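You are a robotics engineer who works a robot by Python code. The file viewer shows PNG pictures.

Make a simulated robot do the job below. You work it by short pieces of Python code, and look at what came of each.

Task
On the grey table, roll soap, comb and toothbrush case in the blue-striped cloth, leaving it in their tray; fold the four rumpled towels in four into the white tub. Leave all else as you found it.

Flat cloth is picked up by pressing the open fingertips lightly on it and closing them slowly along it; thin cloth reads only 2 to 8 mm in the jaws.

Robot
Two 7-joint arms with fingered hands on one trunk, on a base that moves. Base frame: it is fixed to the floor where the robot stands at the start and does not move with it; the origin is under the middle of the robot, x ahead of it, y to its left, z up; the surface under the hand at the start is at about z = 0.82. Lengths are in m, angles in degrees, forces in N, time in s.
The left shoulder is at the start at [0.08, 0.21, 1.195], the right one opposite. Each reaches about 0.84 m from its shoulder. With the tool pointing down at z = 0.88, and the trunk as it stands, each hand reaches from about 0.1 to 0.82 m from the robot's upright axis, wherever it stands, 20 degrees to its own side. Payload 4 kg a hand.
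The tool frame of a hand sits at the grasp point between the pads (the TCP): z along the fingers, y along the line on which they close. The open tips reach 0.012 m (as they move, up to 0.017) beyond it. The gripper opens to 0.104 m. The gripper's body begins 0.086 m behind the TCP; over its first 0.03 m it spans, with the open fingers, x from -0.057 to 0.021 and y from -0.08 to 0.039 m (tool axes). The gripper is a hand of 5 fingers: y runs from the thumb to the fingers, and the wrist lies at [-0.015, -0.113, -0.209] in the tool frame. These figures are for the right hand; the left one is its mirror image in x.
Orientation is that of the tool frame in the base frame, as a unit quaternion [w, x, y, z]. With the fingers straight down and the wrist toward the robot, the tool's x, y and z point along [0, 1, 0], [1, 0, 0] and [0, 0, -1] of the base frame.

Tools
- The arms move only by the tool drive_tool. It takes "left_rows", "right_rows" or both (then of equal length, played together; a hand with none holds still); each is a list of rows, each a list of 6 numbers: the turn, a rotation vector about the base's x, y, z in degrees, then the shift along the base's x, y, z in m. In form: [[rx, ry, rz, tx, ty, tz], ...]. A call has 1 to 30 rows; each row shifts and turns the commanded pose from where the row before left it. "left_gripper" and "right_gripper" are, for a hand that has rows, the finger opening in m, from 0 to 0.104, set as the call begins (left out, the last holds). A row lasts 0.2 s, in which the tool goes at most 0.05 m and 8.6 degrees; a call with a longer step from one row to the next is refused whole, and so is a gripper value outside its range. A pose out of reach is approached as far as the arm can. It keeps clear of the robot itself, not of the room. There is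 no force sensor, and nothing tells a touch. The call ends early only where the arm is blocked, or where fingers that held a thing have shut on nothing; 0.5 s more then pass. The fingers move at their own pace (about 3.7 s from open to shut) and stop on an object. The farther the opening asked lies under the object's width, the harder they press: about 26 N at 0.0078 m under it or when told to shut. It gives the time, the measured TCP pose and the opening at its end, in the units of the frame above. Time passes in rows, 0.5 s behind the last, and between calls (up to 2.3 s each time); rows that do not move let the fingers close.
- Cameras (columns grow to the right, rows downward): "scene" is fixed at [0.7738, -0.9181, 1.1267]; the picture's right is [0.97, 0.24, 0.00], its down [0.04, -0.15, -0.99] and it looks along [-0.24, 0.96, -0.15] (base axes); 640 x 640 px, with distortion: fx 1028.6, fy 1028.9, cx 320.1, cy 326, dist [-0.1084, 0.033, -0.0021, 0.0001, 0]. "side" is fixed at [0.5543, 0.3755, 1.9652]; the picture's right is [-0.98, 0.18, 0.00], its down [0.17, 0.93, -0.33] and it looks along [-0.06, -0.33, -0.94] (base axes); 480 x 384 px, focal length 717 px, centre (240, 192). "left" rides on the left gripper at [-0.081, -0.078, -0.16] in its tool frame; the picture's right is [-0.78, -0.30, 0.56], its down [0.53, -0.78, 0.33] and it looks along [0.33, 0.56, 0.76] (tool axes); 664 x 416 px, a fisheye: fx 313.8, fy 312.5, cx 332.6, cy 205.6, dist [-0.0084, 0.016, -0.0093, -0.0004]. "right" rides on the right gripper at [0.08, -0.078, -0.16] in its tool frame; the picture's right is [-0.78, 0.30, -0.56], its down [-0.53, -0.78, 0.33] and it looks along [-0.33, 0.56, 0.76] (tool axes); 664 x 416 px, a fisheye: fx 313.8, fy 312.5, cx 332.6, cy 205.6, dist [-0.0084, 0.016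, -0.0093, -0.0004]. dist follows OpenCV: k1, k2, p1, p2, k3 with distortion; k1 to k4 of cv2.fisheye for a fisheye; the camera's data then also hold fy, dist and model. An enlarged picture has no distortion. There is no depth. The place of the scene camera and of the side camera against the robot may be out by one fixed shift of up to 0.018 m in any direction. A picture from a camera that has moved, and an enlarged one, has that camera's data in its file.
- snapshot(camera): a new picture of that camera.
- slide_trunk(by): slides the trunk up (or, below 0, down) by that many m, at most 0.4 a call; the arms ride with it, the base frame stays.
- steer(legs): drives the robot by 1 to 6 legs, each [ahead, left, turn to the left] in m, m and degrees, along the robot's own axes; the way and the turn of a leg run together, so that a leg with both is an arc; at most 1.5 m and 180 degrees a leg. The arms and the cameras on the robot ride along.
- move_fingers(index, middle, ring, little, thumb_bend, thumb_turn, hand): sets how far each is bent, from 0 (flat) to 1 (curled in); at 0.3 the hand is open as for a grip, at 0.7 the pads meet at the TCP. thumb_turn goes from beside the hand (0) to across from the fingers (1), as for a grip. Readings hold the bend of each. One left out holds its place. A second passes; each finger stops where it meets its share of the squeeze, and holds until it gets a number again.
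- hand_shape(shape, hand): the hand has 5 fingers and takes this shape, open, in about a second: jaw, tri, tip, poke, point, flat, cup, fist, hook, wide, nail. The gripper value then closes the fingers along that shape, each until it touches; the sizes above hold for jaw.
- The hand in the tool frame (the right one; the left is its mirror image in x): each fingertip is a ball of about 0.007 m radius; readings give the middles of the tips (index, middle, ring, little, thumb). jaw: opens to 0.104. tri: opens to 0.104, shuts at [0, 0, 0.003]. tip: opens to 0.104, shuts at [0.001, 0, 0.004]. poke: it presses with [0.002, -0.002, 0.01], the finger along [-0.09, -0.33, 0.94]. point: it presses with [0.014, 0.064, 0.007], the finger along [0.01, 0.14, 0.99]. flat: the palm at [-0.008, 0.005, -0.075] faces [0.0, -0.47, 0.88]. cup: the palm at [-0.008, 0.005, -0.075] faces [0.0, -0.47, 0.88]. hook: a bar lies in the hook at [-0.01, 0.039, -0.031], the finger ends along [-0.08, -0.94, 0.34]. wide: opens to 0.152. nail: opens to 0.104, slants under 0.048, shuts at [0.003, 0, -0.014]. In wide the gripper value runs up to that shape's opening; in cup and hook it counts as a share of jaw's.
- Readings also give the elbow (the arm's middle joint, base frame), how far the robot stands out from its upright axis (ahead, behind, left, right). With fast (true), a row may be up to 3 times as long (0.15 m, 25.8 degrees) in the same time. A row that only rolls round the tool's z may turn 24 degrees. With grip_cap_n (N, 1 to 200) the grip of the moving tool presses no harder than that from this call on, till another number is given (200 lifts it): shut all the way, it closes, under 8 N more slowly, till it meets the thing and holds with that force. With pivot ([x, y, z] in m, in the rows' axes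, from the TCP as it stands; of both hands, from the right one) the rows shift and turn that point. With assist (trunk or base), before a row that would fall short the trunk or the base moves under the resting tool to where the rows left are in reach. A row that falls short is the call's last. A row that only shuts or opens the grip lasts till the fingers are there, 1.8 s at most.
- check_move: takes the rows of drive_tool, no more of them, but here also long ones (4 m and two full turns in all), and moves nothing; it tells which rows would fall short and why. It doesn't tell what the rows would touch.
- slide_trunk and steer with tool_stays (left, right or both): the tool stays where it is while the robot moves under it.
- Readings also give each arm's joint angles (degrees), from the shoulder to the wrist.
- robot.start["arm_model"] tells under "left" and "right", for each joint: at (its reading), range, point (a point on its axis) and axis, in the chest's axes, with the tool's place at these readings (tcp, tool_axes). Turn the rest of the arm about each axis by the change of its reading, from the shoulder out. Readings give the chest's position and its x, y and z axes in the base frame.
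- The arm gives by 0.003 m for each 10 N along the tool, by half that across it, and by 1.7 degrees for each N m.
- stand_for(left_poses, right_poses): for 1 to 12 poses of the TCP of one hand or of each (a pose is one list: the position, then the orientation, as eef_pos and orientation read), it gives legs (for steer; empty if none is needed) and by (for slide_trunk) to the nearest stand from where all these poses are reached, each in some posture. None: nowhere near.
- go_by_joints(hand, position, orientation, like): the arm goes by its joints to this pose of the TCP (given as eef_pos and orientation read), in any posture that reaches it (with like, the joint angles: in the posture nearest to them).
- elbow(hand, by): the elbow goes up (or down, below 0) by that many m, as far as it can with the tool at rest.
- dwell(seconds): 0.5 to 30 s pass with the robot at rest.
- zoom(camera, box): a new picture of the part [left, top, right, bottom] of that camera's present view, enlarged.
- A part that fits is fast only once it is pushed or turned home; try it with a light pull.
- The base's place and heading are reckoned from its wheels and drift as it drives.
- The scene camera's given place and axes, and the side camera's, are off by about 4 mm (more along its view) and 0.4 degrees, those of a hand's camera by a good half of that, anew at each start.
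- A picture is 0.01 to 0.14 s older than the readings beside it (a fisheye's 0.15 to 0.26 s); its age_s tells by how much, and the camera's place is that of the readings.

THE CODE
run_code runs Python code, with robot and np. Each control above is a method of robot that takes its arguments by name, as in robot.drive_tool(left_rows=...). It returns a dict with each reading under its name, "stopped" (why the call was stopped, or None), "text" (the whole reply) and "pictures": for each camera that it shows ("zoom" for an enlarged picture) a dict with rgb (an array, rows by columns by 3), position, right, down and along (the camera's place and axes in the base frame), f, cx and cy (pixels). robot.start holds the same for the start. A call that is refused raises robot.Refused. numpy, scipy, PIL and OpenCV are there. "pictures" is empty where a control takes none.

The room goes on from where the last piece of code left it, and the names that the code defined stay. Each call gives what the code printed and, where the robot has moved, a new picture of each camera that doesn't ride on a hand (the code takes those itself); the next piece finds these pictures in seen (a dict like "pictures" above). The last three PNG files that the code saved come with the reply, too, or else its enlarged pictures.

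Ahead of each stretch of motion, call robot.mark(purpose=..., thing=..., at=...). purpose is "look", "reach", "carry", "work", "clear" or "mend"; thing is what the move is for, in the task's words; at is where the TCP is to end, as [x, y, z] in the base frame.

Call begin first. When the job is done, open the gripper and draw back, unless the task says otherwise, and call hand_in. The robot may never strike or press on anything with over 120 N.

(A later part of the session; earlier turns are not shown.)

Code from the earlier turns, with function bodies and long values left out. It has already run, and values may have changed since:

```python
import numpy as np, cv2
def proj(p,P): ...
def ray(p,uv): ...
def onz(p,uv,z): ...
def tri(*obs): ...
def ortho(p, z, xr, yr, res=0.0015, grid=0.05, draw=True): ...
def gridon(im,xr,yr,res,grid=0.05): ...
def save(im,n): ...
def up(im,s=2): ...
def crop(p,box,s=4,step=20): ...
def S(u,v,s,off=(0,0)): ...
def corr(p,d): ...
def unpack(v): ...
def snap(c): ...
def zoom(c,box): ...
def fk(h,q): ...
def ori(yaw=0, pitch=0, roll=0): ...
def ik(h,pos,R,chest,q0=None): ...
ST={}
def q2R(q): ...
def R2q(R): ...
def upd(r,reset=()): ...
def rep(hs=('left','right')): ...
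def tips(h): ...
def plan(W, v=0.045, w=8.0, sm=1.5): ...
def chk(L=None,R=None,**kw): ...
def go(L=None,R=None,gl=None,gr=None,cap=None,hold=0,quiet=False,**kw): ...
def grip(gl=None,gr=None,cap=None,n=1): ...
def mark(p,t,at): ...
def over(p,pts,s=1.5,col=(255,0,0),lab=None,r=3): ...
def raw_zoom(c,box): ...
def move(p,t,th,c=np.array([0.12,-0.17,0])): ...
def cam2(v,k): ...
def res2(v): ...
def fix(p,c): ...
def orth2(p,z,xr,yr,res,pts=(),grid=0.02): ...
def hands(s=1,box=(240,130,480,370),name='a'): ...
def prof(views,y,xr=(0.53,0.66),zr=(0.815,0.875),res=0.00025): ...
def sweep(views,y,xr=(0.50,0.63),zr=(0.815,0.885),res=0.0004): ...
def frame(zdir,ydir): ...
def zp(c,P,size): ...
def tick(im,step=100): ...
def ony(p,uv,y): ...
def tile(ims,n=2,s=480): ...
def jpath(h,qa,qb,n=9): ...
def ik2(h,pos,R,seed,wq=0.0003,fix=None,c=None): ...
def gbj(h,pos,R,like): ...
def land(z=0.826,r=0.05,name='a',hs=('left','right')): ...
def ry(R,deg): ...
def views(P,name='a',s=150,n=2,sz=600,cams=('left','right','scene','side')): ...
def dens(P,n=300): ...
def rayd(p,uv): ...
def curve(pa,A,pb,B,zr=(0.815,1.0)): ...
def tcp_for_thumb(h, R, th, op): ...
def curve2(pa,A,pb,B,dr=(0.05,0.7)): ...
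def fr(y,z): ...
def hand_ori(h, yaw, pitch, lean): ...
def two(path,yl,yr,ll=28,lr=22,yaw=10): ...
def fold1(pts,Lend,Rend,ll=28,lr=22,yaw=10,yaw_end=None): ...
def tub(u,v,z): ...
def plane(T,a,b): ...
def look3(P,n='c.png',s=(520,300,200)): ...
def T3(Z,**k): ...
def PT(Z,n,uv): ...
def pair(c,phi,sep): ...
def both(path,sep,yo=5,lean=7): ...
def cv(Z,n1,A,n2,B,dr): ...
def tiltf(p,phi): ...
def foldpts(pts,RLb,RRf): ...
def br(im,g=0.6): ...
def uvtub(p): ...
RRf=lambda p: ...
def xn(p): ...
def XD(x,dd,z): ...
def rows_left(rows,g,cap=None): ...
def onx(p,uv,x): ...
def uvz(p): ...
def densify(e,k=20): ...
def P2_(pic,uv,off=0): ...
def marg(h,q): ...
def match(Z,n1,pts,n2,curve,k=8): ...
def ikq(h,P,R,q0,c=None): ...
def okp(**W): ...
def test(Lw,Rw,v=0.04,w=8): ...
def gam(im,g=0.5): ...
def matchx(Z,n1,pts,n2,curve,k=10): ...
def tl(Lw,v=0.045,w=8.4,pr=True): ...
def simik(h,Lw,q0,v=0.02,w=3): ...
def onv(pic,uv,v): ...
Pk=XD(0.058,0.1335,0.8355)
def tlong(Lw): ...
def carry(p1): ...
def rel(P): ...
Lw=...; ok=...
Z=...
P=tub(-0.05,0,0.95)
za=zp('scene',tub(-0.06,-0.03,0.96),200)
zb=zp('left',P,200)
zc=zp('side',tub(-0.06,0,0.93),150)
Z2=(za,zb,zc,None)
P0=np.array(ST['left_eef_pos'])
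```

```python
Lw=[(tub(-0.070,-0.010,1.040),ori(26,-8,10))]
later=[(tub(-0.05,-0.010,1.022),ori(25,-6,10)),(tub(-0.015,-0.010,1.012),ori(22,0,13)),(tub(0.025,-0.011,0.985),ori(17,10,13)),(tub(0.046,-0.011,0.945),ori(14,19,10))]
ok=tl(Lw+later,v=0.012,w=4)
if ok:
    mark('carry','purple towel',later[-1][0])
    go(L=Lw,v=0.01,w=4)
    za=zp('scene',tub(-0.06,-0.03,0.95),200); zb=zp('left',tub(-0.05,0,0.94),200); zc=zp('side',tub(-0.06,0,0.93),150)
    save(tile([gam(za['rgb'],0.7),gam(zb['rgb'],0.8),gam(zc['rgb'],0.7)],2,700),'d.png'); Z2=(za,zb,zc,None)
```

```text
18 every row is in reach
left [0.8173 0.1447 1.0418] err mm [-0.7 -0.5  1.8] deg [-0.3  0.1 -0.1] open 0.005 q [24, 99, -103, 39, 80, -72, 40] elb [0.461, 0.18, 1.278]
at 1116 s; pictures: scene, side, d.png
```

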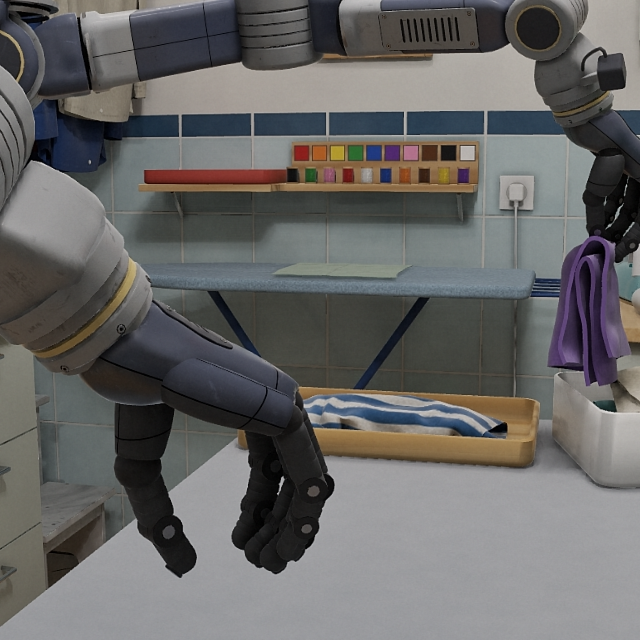

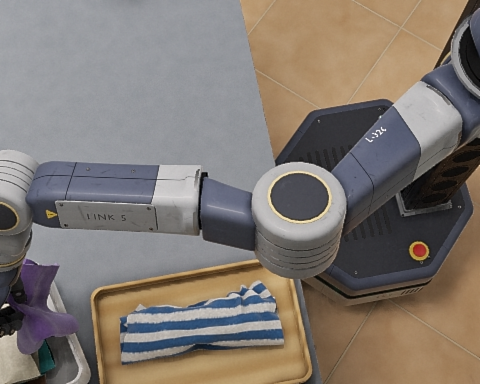

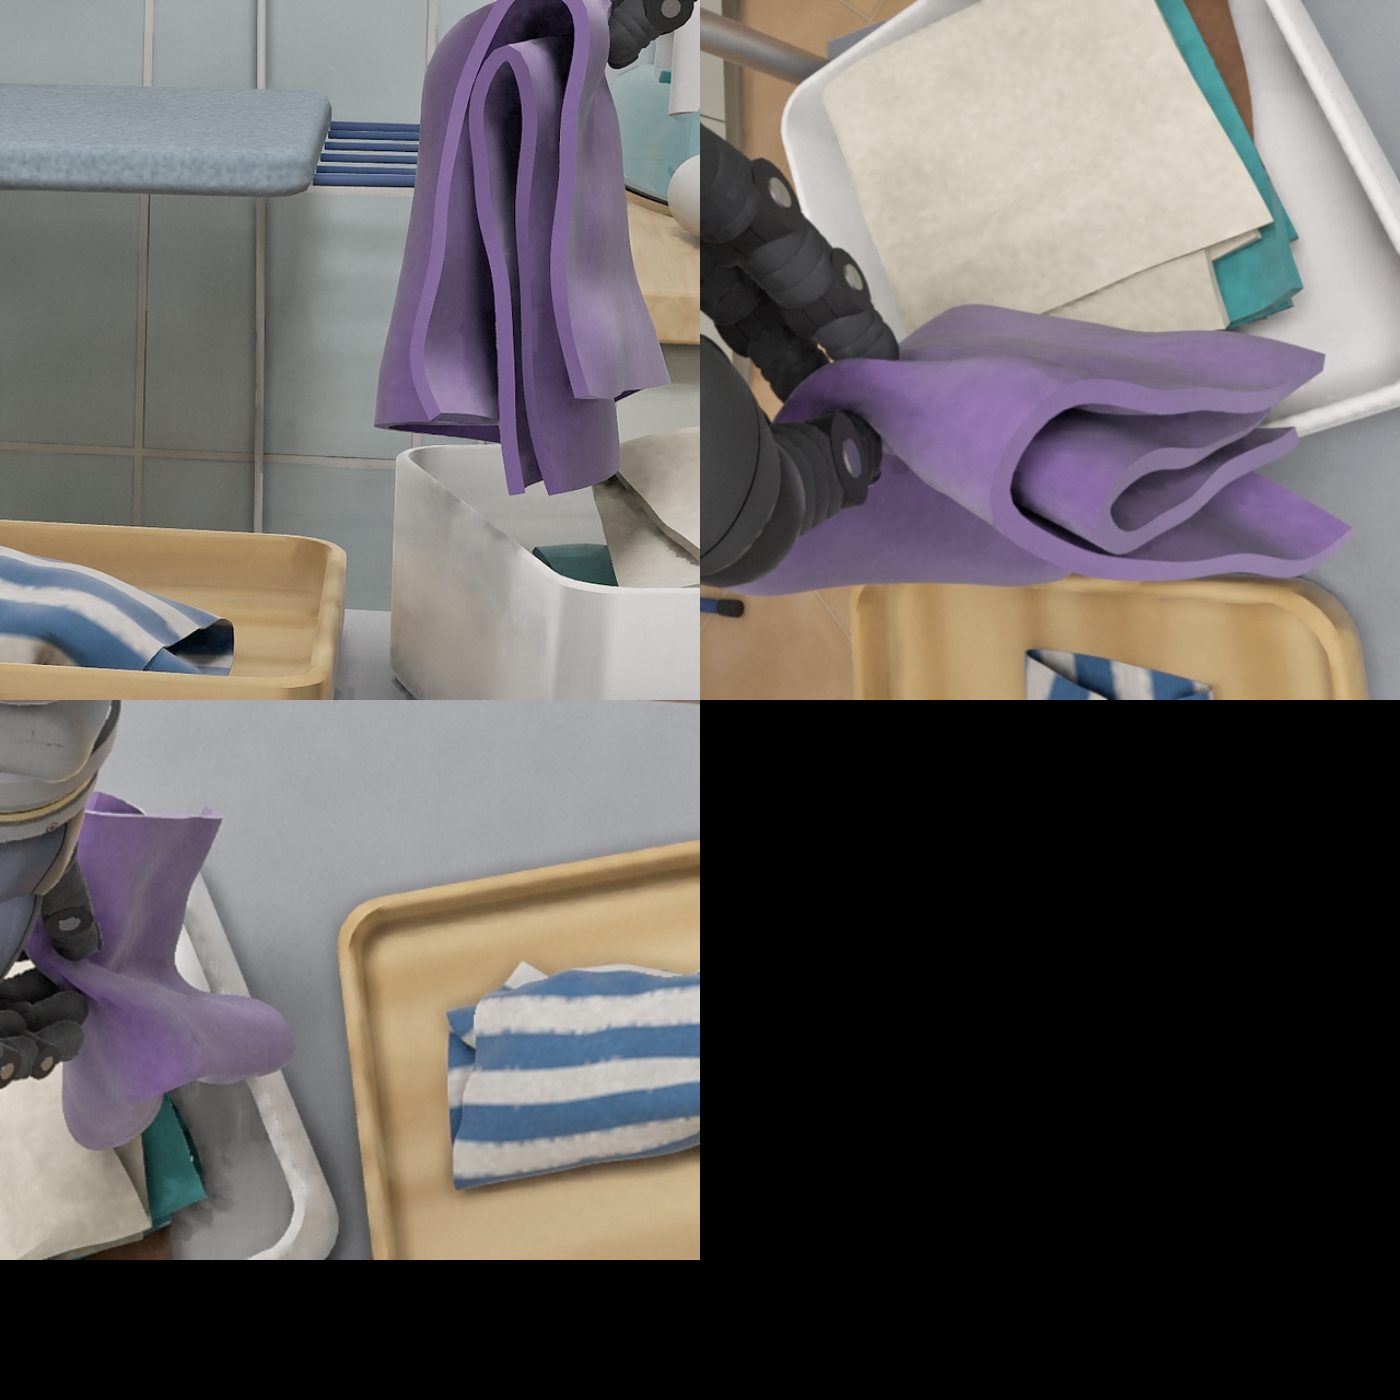

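```python
for nm,k in [('fo',dict(a=(585,398),b=(1325,358))),('2nd',dict(a=(548,492),b=(1297,428))),('3rd',dict(a=(518,492),b=(1297,440))),('to',dict(a=(435,420),b=(1350,528),c=(215,812))),('tspine',dict(a=(376,426),c=(294,1035))),('fspine',dict(a=(669,384),b=(965,305))),('inner bulge',dict(a=(617,470),b=(1100,330)))]:
    p=T3(Z2,**k); print(nm,uvz(p))
print(uvz(ST['left_eef_pos']))
for uv in [(669,384),(617,470),(376,426)]:
    for v in (-0.02,0.0,0.03,0.06):
        print(uv,uvz(onv(*PT(Z2,'a',uv),v)),end=' ')
    print()
za=zp('scene',tub(-0.06,-0.03,0.92),110); save(tile([gam(za['rgb'],0.6)],1,900),'e.png')
```

```text
[0.8197 0.0765 0.9452] [0.0005 0.0005]
fo (-0.086, -0.077, 0.945)
[0.8071 0.092  0.9151] [0.0048 0.0048]
2nd (-0.094, -0.059, 0.915)
[0.8014 0.0927 0.9144] [0.0023 0.0023]
3rd (-0.1, -0.056, 0.914)
[0.779  0.0789 0.9363] [0.0011 0.0003 0.0013]
to (-0.125, -0.064, 0.936)
[0.7615 0.1677 0.9168] [0.0011 0.0011]
tspine (-0.119, 0.026, 0.917)
[0.8471 0.1821 0.9312] [0.0017 0.0017]
fspine (-0.032, 0.018, 0.931)
[0.8337 0.146  0.9113] [0.0006 0.0006]
inner bulge (-0.055, -0.013, 0.911)
(-0.071, -0.01, 1.042)
(669, 384) (-0.043, -0.02, 0.938) (669, 384) (-0.037, -0.0, 0.935) (669, 384) (-0.026, 0.03, 0.929) (669, 384) (-0.016, 0.06, 0.923) 
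(617, 470) (-0.057, -0.02, 0.913) (617, 470) (-0.051, -0.0, 0.908) (617, 470) (-0.041, 0.03, 0.902) (617, 470) (-0.032, 0.06, 0.896) 
(376, 426) (-0.129, -0.02, 0.926) (376, 426) (-0.124, -0.0, 0.922) (376, 426) (-0.117, 0.03, 0.916) (376, 426) (-0.109, 0.06, 0.91)
at 1116 s; pictures: e.png
```

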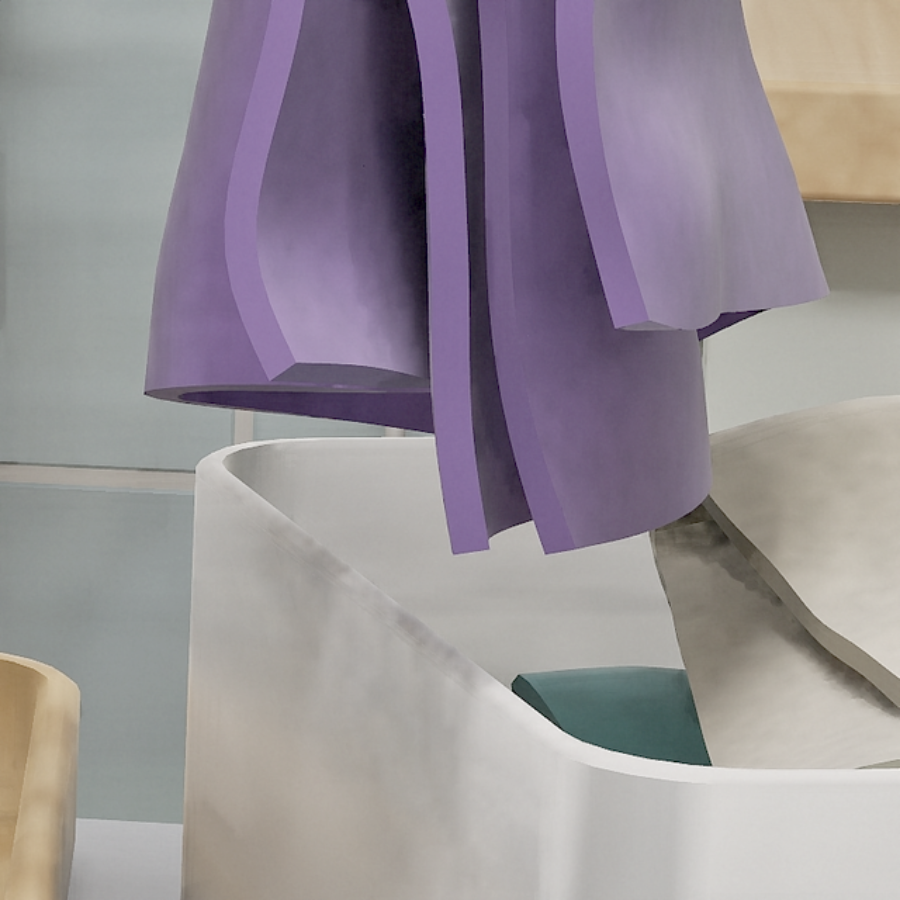

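```python
Lw=[(tub(-0.060,-0.008,1.026),ori(27,-8,10)),(tub(-0.053,-0.007,1.009),ori(27,-7,10)),(tub(-0.035,-0.007,1.005),ori(25,-4,12))]
if tl(Lw,v=0.01,w=4):
    go(L=Lw,v=0.009,w=4)
    def lk(zc_=0.93):
        global Z2
        za=zp('scene',tub(-0.05,-0.03,zc_),170); zb=zp('left',tub(-0.03,0,zc_),230); zc=zp('side',tub(-0.06,0,0.92),150); zd=zp('right',tub(-0.0,-0.05,0.90),110)
        save(tile([gam(za['rgb'],0.65),gam(zb['rgb'],0.8),gam(zc['rgb'],0.7),gam(zd['rgb'],0.8)],2,700),'d.png'); Z2=(za,zb,zc,zd)
    lk()
```

```text
7 every row is in reach
left [0.8508 0.1562 1.0067] err mm [-0.2 -1.   1.7] deg [-0.3 -0.1  0.2] open 0.005 q [18, 93, -104, 28, 76, -65, 37] elb [0.477, 0.154, 1.249]
at 1119 s; pictures: scene, side, d.png
```

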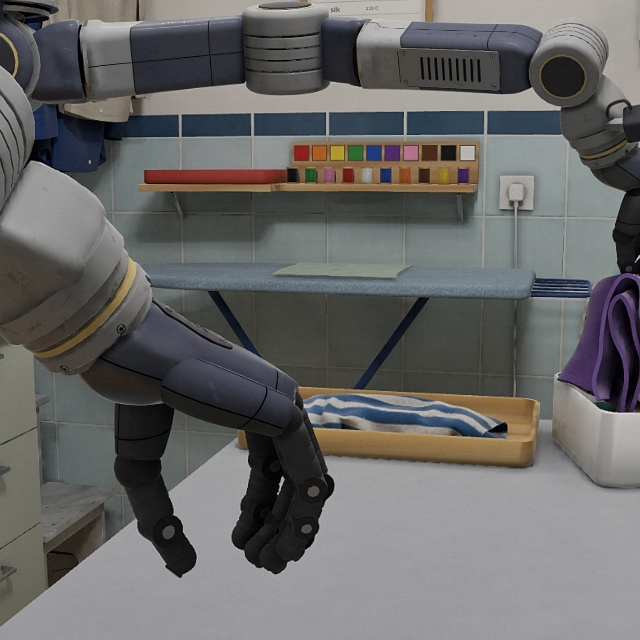

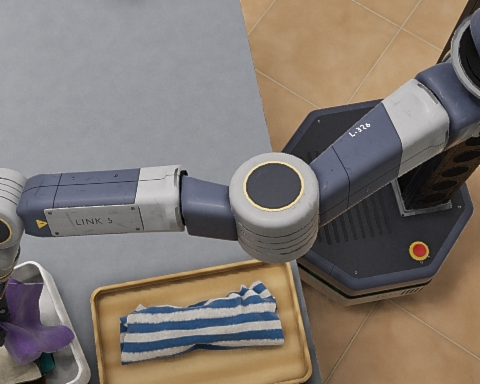

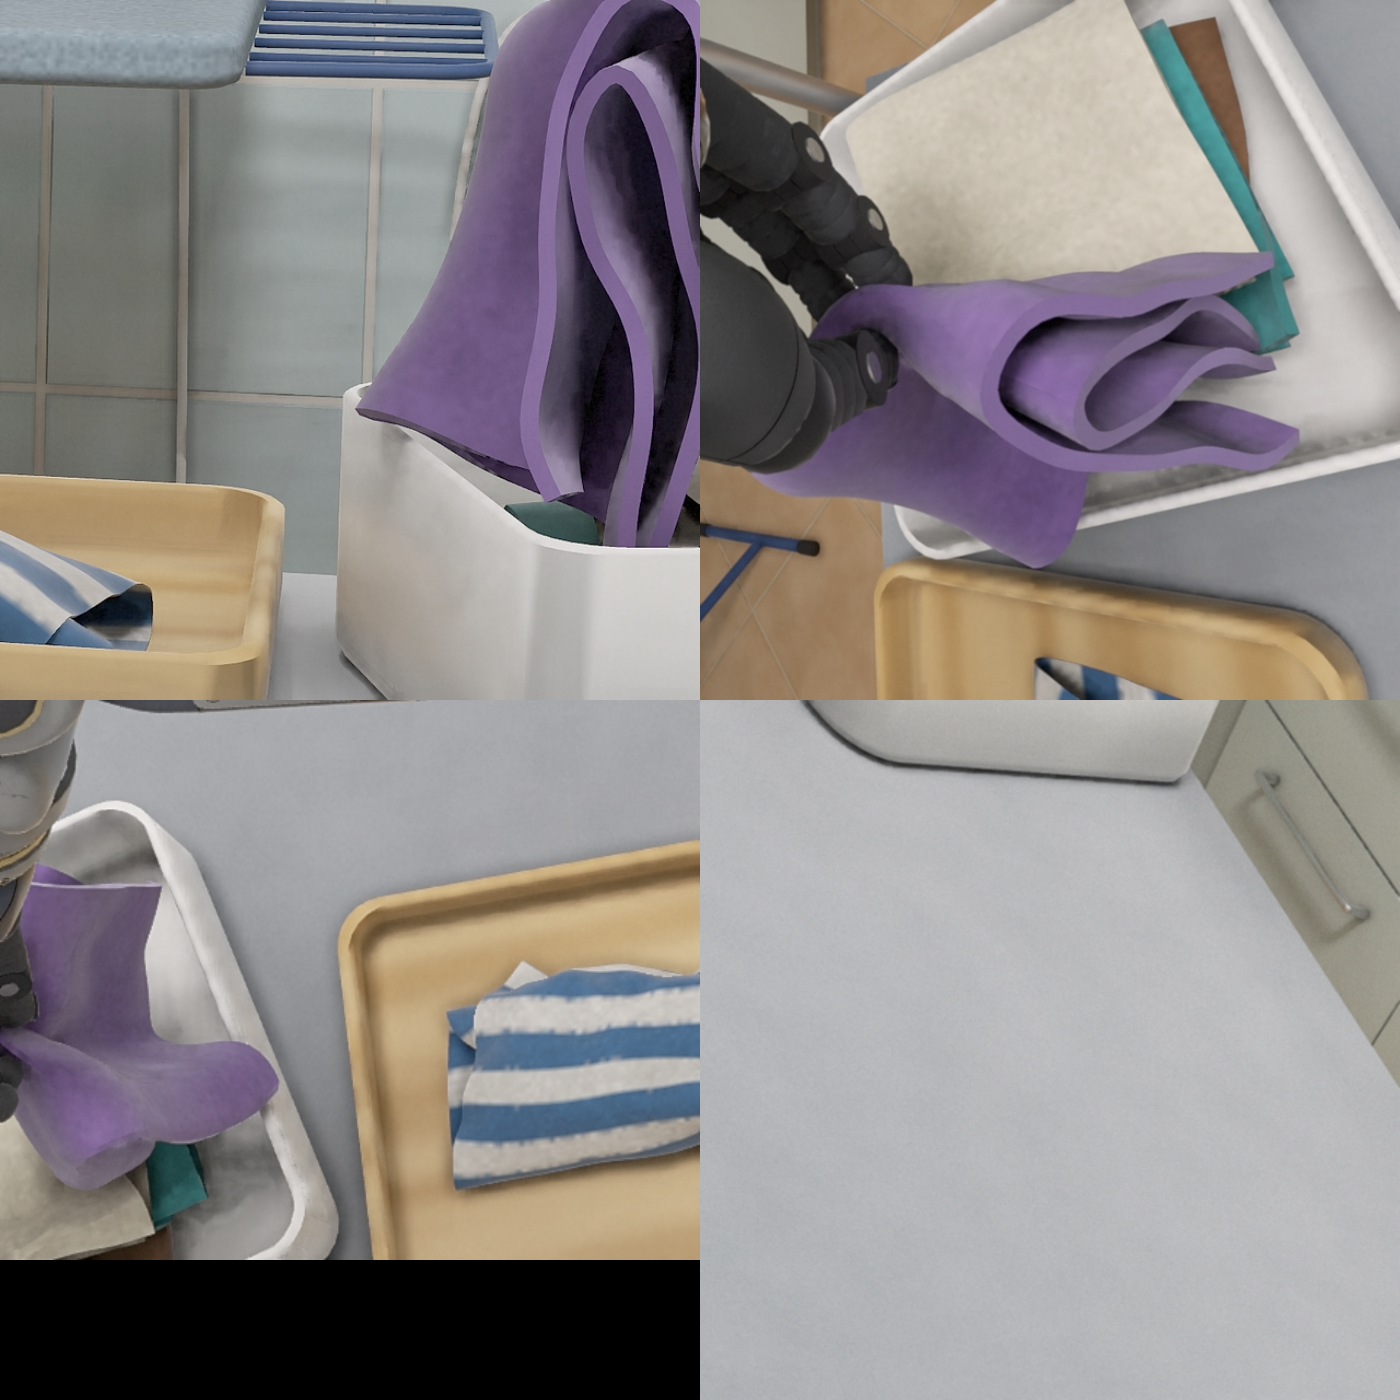

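```python
for nm,k in [('3rd',dict(a=(625,545),b=(1272,365))),('to',dict(a=(565,497),b=(1298,435),c=(160,886))),('tspine',dict(a=(358,408),b=(1040,566),c=(278,1085)))]:
    p=T3(Z2,**k); print(nm,uvz(p))
Lw=[(tub(-0.008,-0.007,0.998),ori(22,1,14)),(tub(0.012,-0.007,0.984),ori(20,6,14))]
if tl(Lw,v=0.01,w=4):
    go(L=Lw,v=0.009,w=4)
    lk()
```

```text
[0.8358 0.0996 0.8875] [0.0017 0.0017]
3rd (-0.065, -0.059, 0.888)
[0.8161 0.0937 0.8984] [0.0068 0.0016 0.0055]
to (-0.085, -0.059, 0.898)
[0.7717 0.1812 0.9004] [0.0015 0.0023 0.0016]
tspine (-0.105, 0.037, 0.9)
7 every row is in reach
left [0.8954 0.1681 0.986 ] err mm [-1.  -1.2  2. ] deg [-0.6  0.3  0.1] open 0.0039 q [14, 89, -110, 20, 73, -51, 36] elb [0.485, 0.134, 1.23]
at 1122 s; pictures: scene, side, d.png
```

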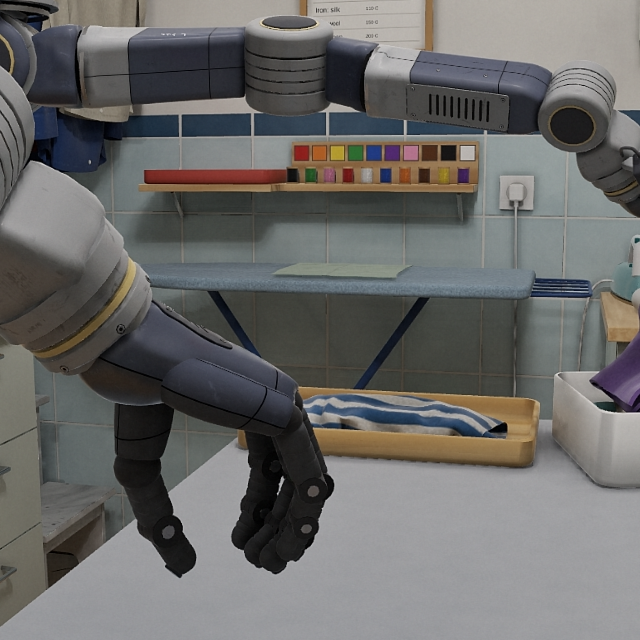

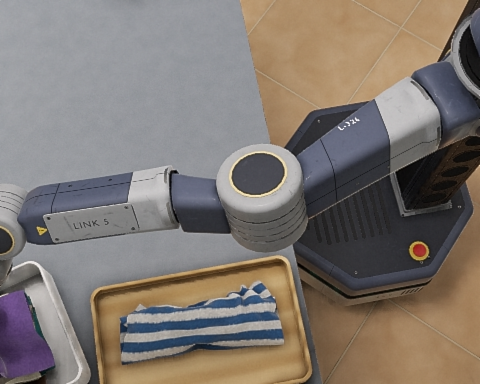

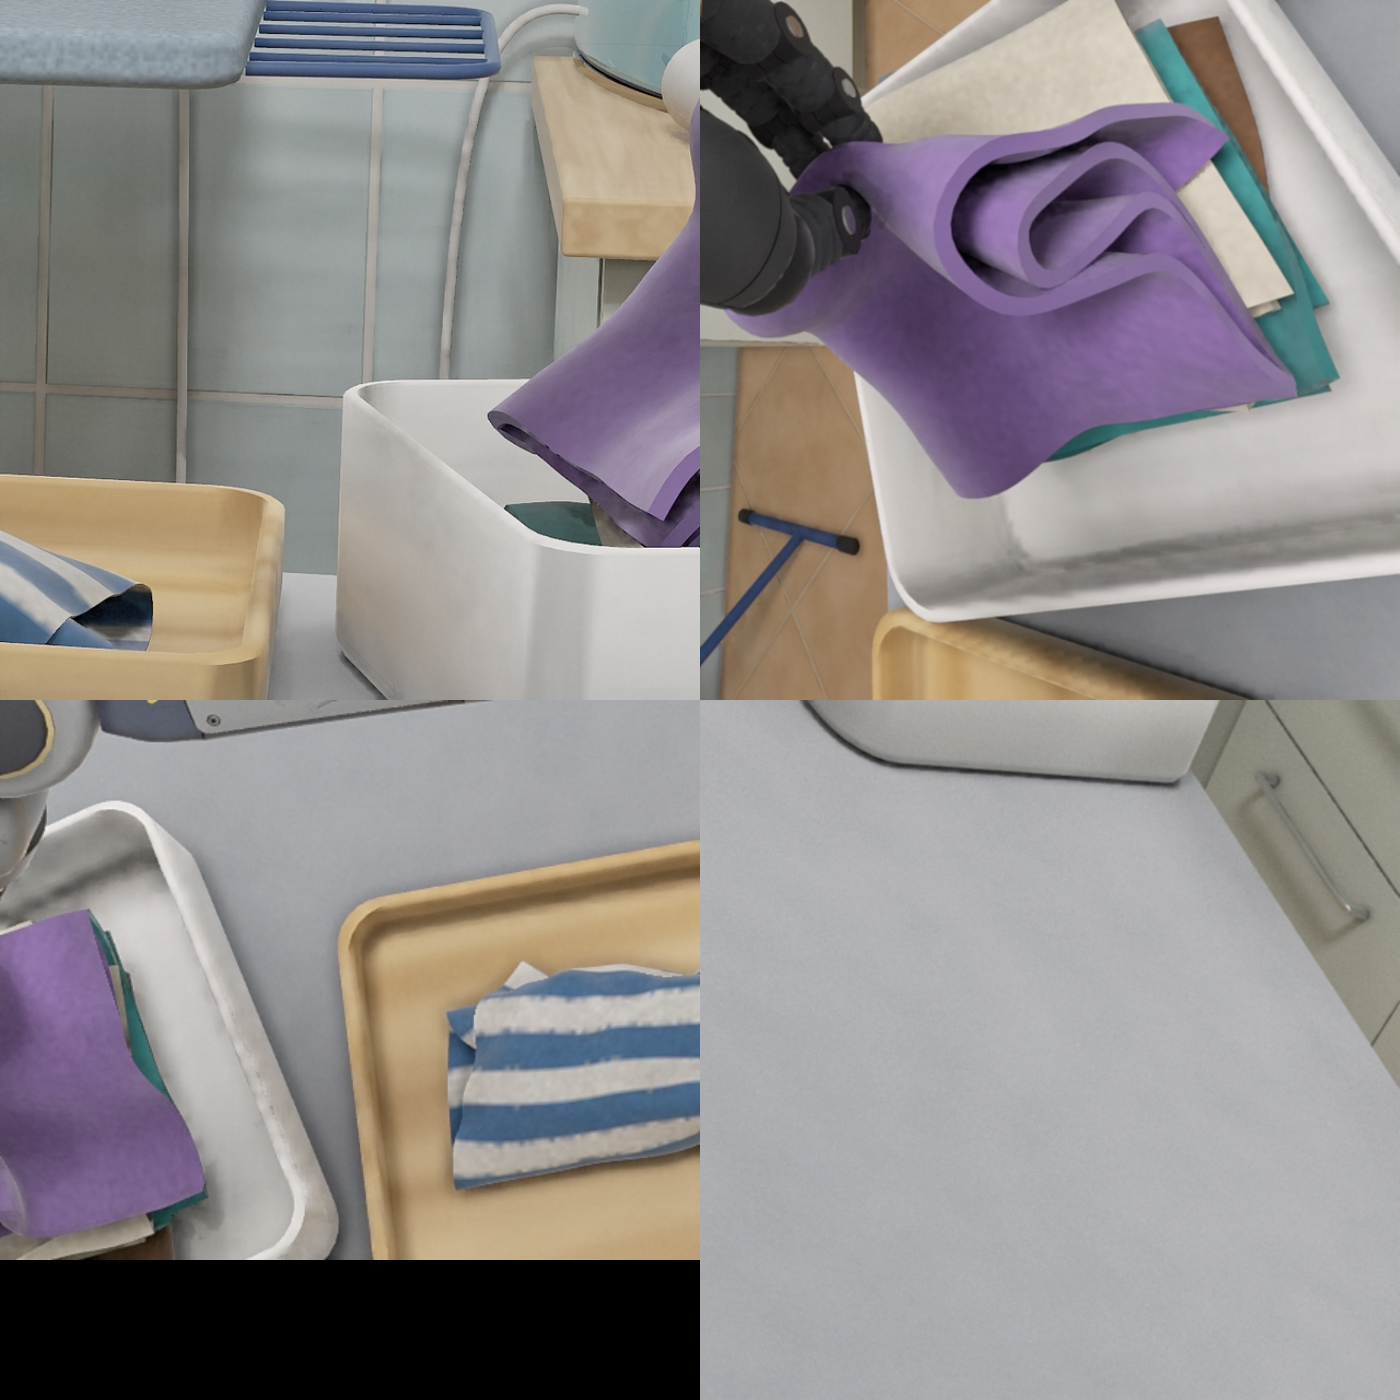

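```python
for nm,k in [('to',dict(a=(660,515),b=(1297,393),c=(90,910))),('tspine',dict(a=(490,415),b=(975,497),c=(200,1192)))]:
    p=T3(Z2,**k); print(nm,uvz(p))
P0=np.array(ST['left_eef_pos'])
for z in (0.887,0.893,0.90,0.91):
    p=onz(*PT(Z2,'b',(1228,138)),z); print('fo',uvz(p),round(np.linalg.norm(p-P0),3))
print('cream corner',uvz(onz(*PT(Z2,'b',(1293,293)),0.887)))
for u,p_ in [(0.0,-4),(-0.006,-2),(-0.012,0)]:
    tl([(tub(u,-0.007,0.994),ori(5,p_,12)),(tub(u+0.003,-0.007,0.977),ori(5,p_+1,16))],v=0.01,w=4)
zb=zp('left',tub(-0.02,-0.06,0.90),110); save(tile([gam(zb['rgb'],0.8)],1,900),'e.png')
```

```text
[0.842  0.0985 0.8952] [0.0033 0.0013 0.002 ]
to (-0.059, -0.061, 0.895)
[0.8064 0.2134 0.8916] [0.0032 0.0056 0.0039]
tspine (-0.064, 0.059, 0.892)
fo (0.009, -0.074, 0.887) 0.119
fo (0.007, -0.076, 0.893) 0.115
fo (0.004, -0.077, 0.9) 0.111
fo (0.001, -0.08, 0.91) 0.105
cream corner (-0.037, -0.069, 0.887)
8 every row is in reach
8 every row is in reach
8 every row is in reach
at 1122 s; pictures: scene, side, e.png
```

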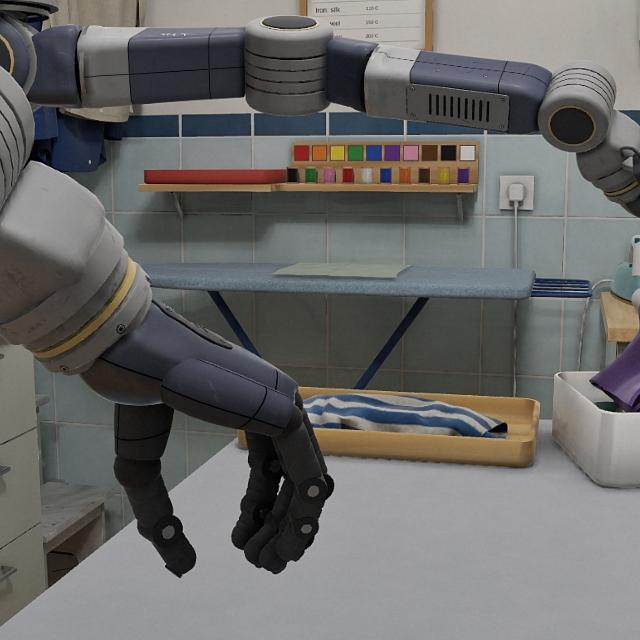

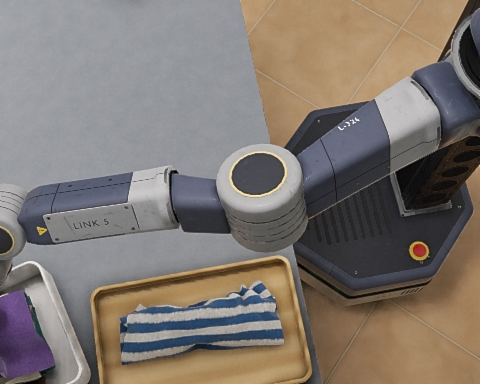

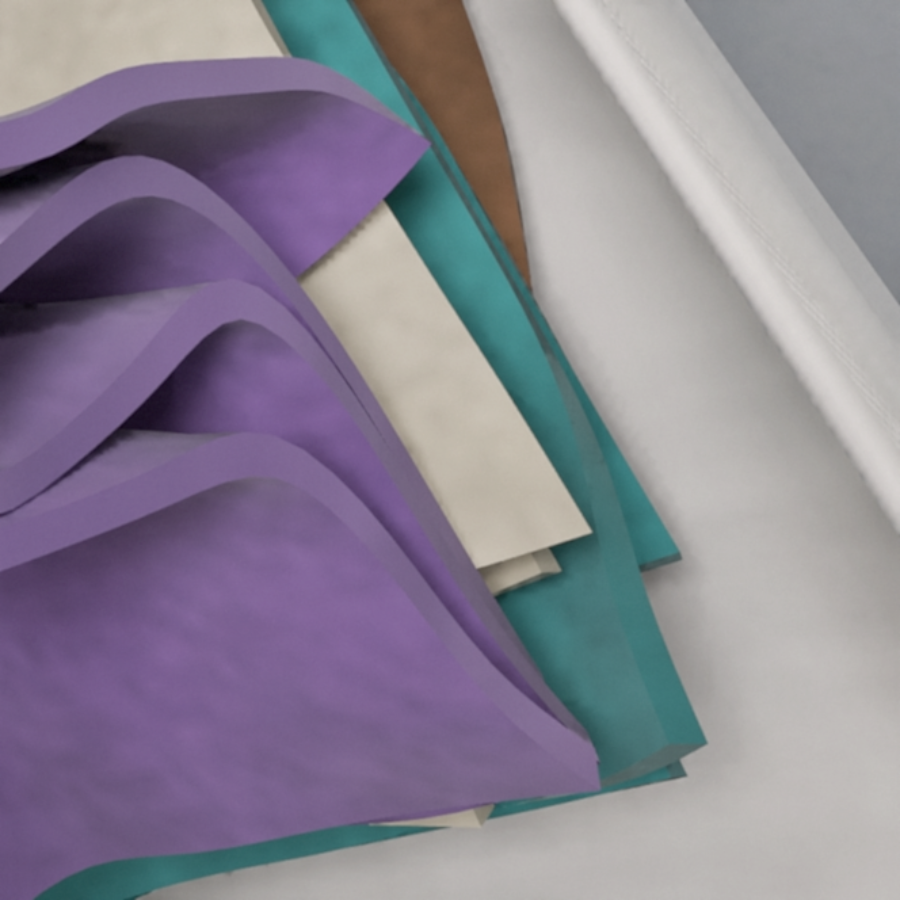

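```python
Lw=[(tub(0.002,-0.005,0.995),ori(15,1,12)),(tub(-0.022,0.001,0.993),ori(3,-6,12))]
if tl(Lw,v=0.01,w=4):
    mark('mend','purple towel',Lw[-1][0])
    go(L=Lw,v=0.009,w=4)
    def lk(zc_=0.93):
        global Z2
        za=zp('scene',tub(-0.05,-0.03,zc_),170); zb=zp('left',tub(-0.03,0,zc_),230); zc=zp('side',tub(-0.06,0,0.92),150); zd=zp('left',tub(-0.03,-0.06,0.90),110)
        save(tile([gam(za['rgb'],0.65),gam(zb['rgb'],0.8),gam(zc['rgb'],0.7),gam(zd['rgb'],0.8)],2,700),'d.png'); Z2=(za,zb,zc,zd)
    lk()
```

```text
7 every row is in reach
left [0.86   0.1678 0.9951] err mm [-1.5 -0.5  2.1] deg [-0.5  0.2  0.1] open 0.0039 q [22, 91, -100, 25, 84, -57, 7] elb [0.47, 0.173, 1.236]
at 1124 s; pictures: scene, side, d.png
```

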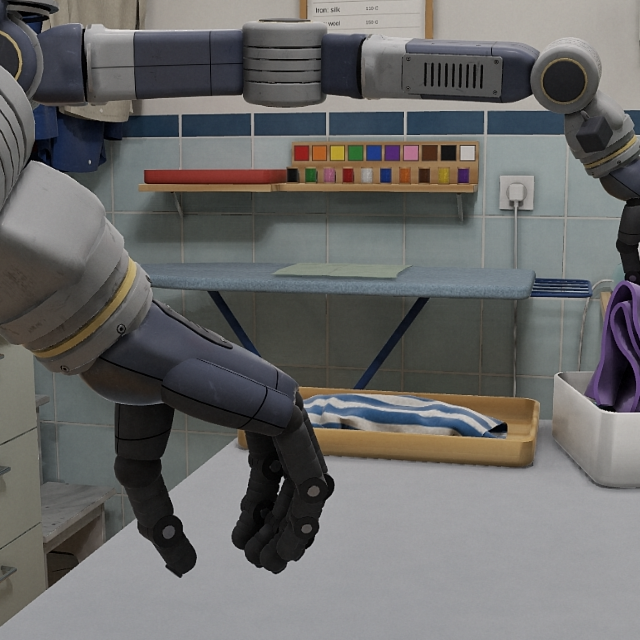

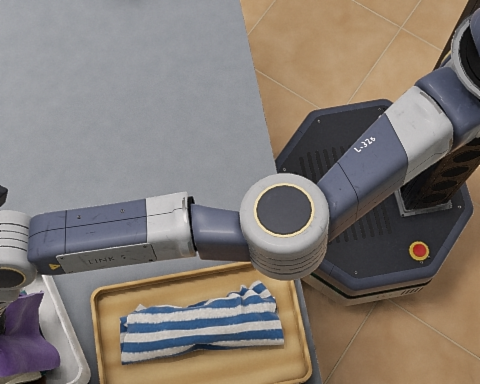

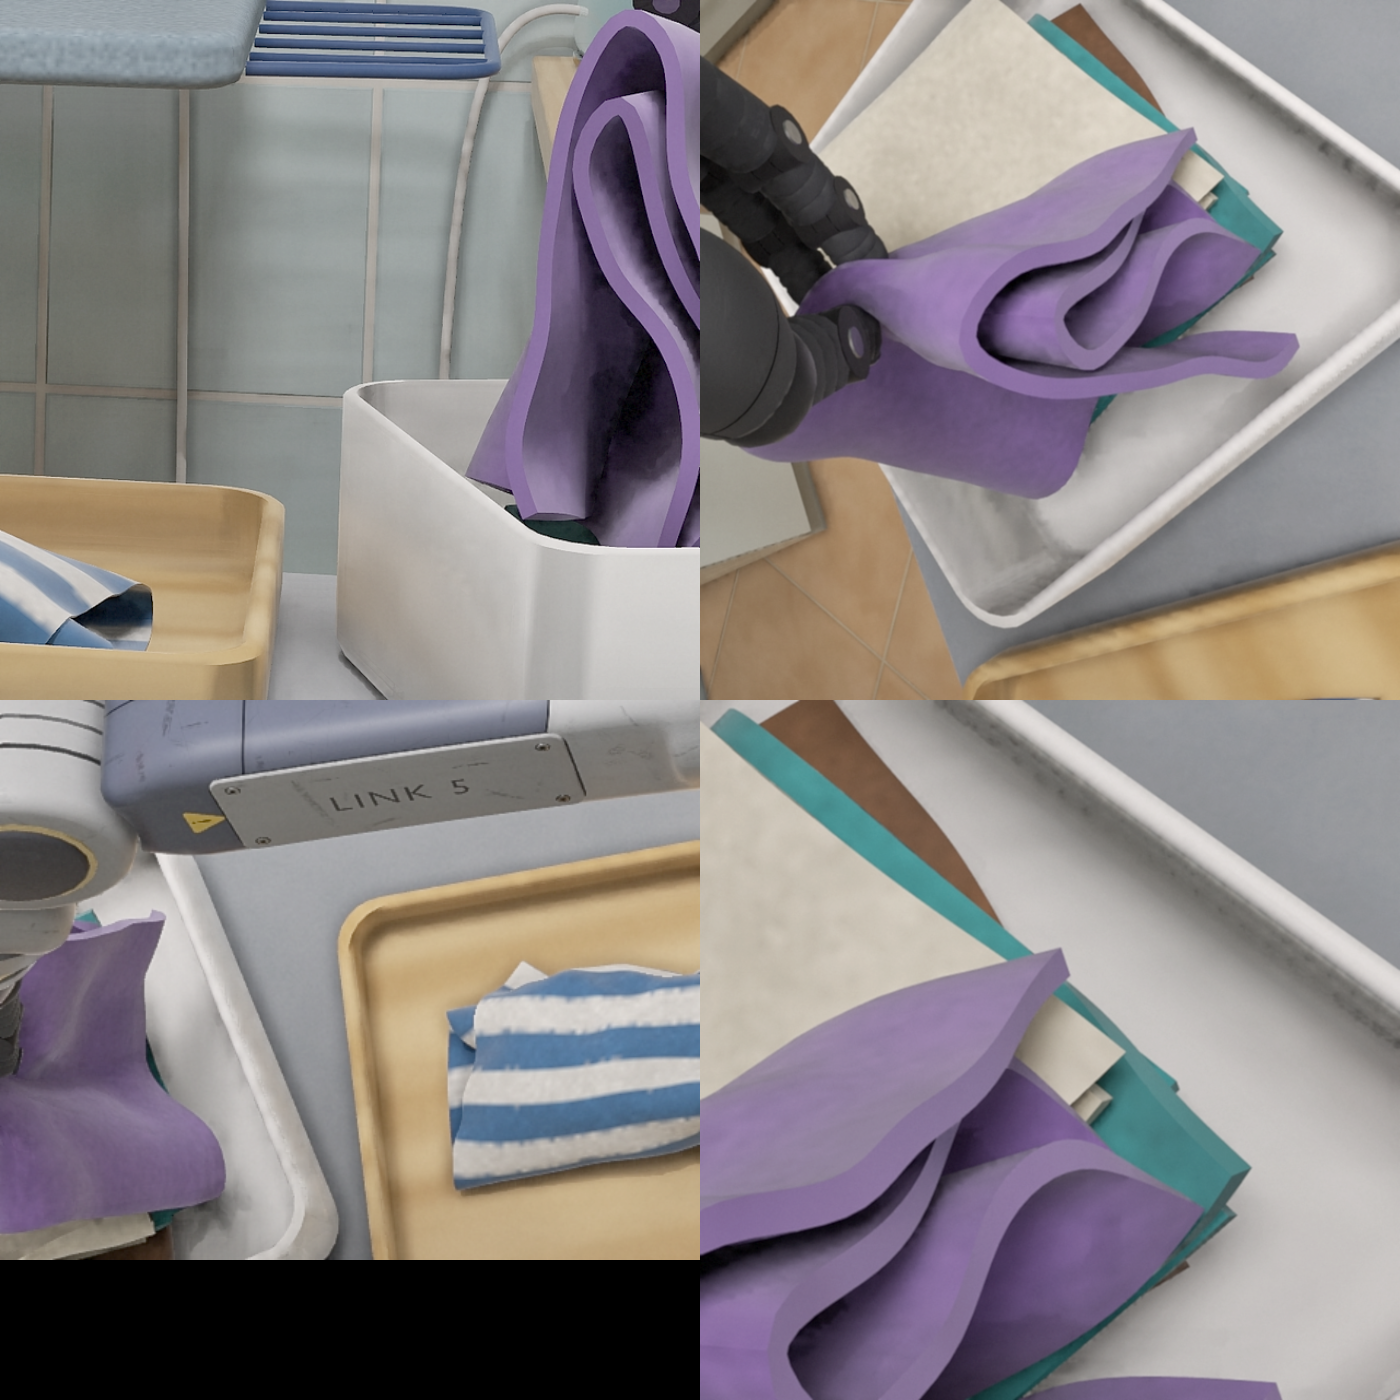

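```python
P0=np.array(ST['left_eef_pos']); print(uvz(P0))
for z in (0.887,0.895,0.903,0.91,0.92):
    p=onz(*PT(Z2,'d',(1065,960)),z); print('fo',uvz(p),round(np.linalg.norm(p-P0),3))
for z in (0.875,0.882,0.89):
    p=onz(*PT(Z2,'d',(1202,1210)),z); print('3rd',uvz(p),round(np.linalg.norm(p-P0),3))
print('cream corner',uvz(onz(*PT(Z2,'d',(1124,1052)),0.887)))
p=T3(Z2,a=(525,517),b=(1297,340),c=(160,914)); print('to',uvz(p))
for uv in [(699,400),(670,540)]:
    print(uv,uvz(onv(*PT(Z2,'a',uv),-0.052)))
```

```text
(-0.024, 0.001, 0.995)
fo (-0.021, -0.073, 0.887) 0.131
fo (-0.024, -0.074, 0.895) 0.125
fo (-0.027, -0.074, 0.903) 0.119
fo (-0.029, -0.075, 0.91) 0.114
fo (-0.033, -0.076, 0.92) 0.108
3rd (-0.059, -0.057, 0.875) 0.138
3rd (-0.06, -0.058, 0.882) 0.133
3rd (-0.061, -0.059, 0.89) 0.127
cream corner (-0.037, -0.068, 0.887)
[0.8135 0.1045 0.8918] [0.0006 0.0003 0.0003]
to (-0.085, -0.048, 0.892)
(699, 400) (-0.044, -0.052, 0.922)
(670, 540) (-0.05, -0.052, 0.887)
at 1124 s; pictures: none, as the robot has not moved
```

```python
Lw=[(tub(-0.031,0.001,0.979),ori(1,-7,18)),(tub(-0.014,0.000,0.973),ori(4,-4,19))]
if tl(Lw,v=0.01,w=4):
    mark('carry','purple towel',tub(0.045,-0.005,0.94))
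    go(L=Lw,v=0.008,w=3)
    lk()
```

```text
5 every row is in reach
left [0.8682 0.1678 0.9746] err mm [-1.3 -1.6  1.6] deg [-0.5  0.2  0. ] open 0.0039 q [19, 89, -104, 25, 77, -54, 12] elb [0.476, 0.158, 1.227]
at 1125 s; pictures: scene, side, d.png
```

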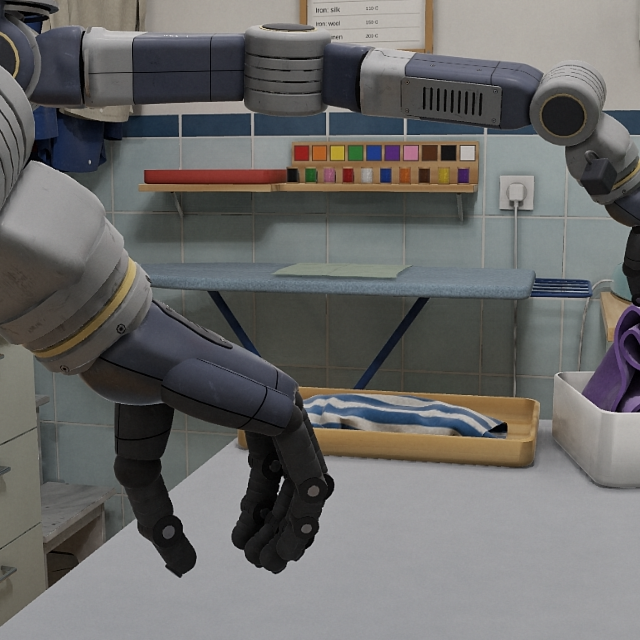

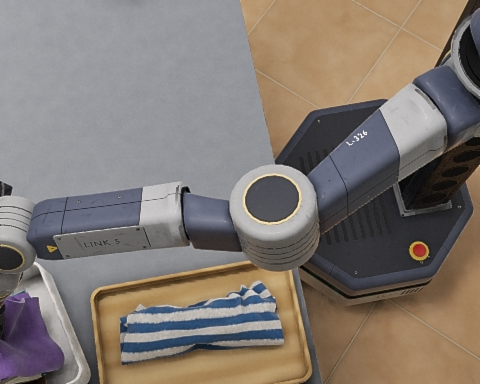

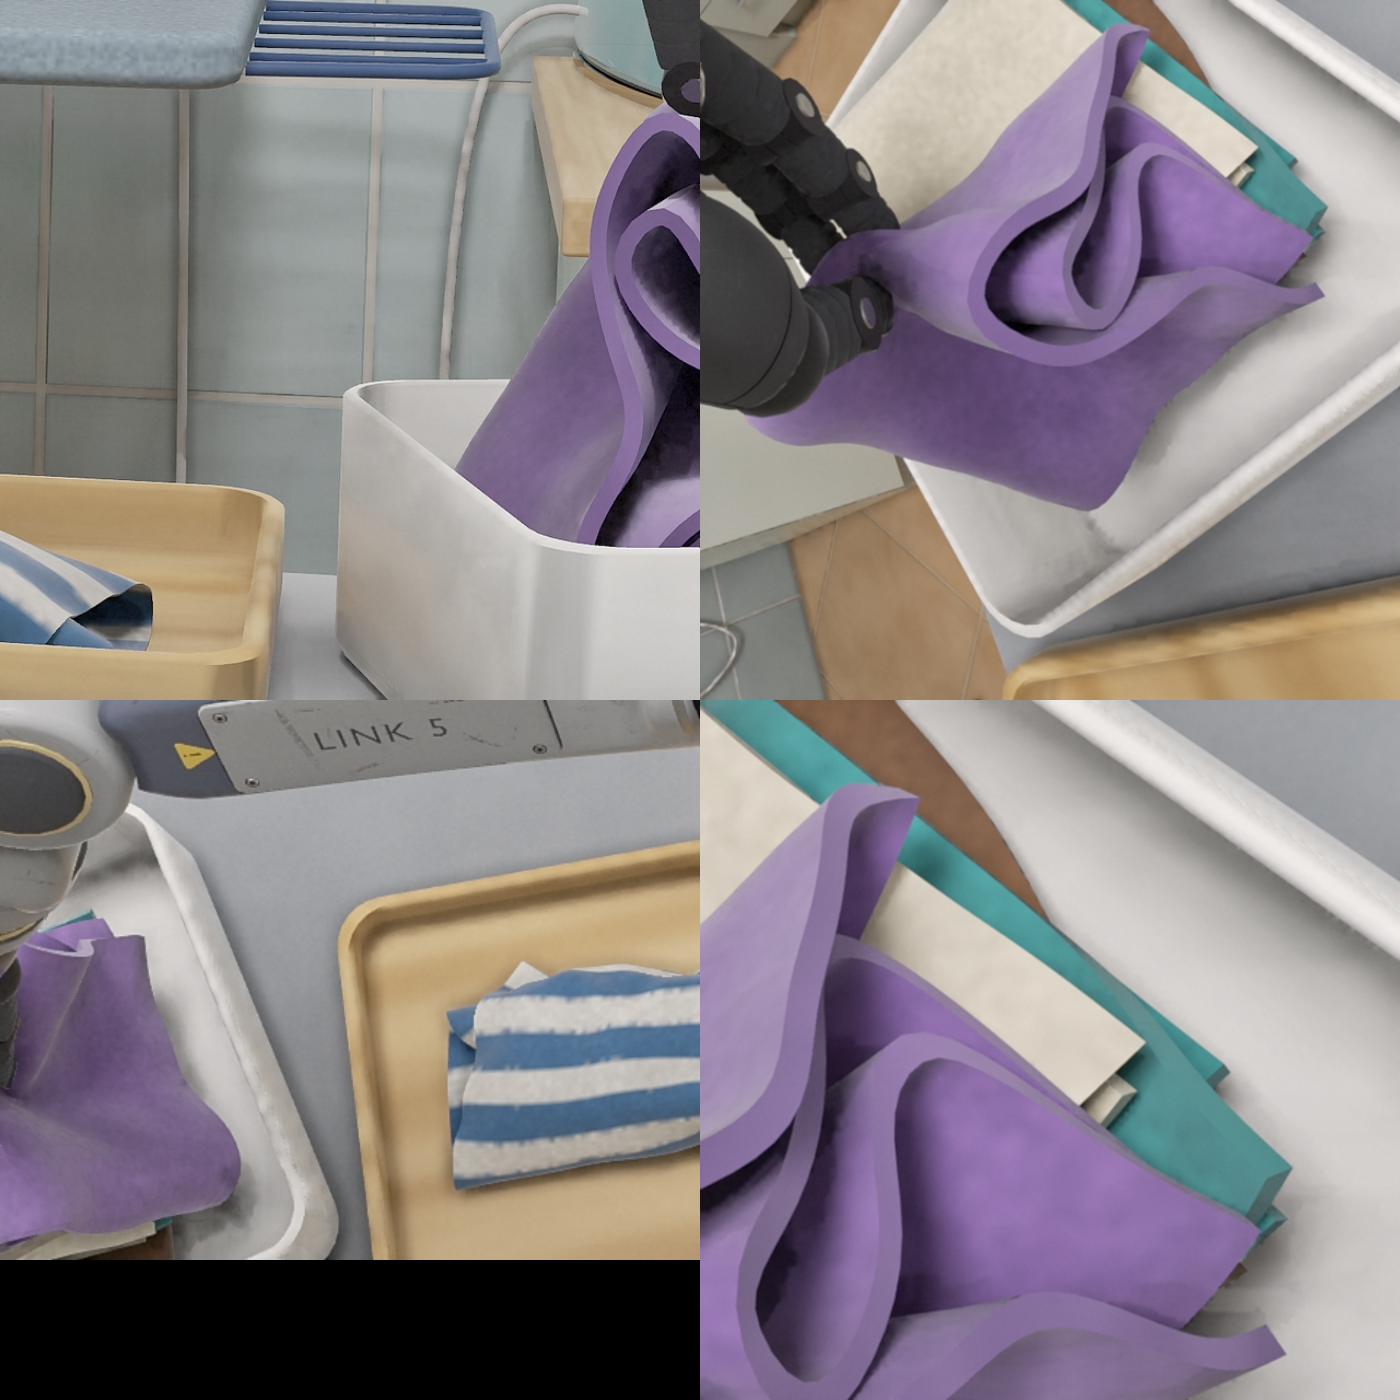

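```python
up=[(tub(-0.014,-0.002,1.01),ori(9,0,15)),(tub(-0.002,-0.005,1.048),ori(15,12,12)),(tub(0.062,-0.006,1.045),ori(22,35,14))]
dn=[(tub(0.07,-0.006,1.0),ori(22,35,14)),(tub(0.03,-0.006,0.975),ori(20,33,14)),(tub(-0.01,-0.006,0.955),ori(17,31,13)),(tub(-0.042,-0.006,0.93),ori(14,30,12))]
print(tl(up,v=0.02,w=5), tl(up+dn,v=0.02,w=5))
for u in (0.08,0.09,0.10):
    tl(up+[(tub(u,-0.006,1.0),ori(22,36,14))],v=0.02,w=5)
```

```text
11 every row is in reach
20 every row is in reach
True True
14 every row is in reach
14 every row is in reach
14 left hand would fall short: row 13, 14 (row 13: joint 4 at its end (1 is at the shoulder); short by 0.006 m and 0.0 degrees; the l
at 1125 s; pictures: scene, side
```

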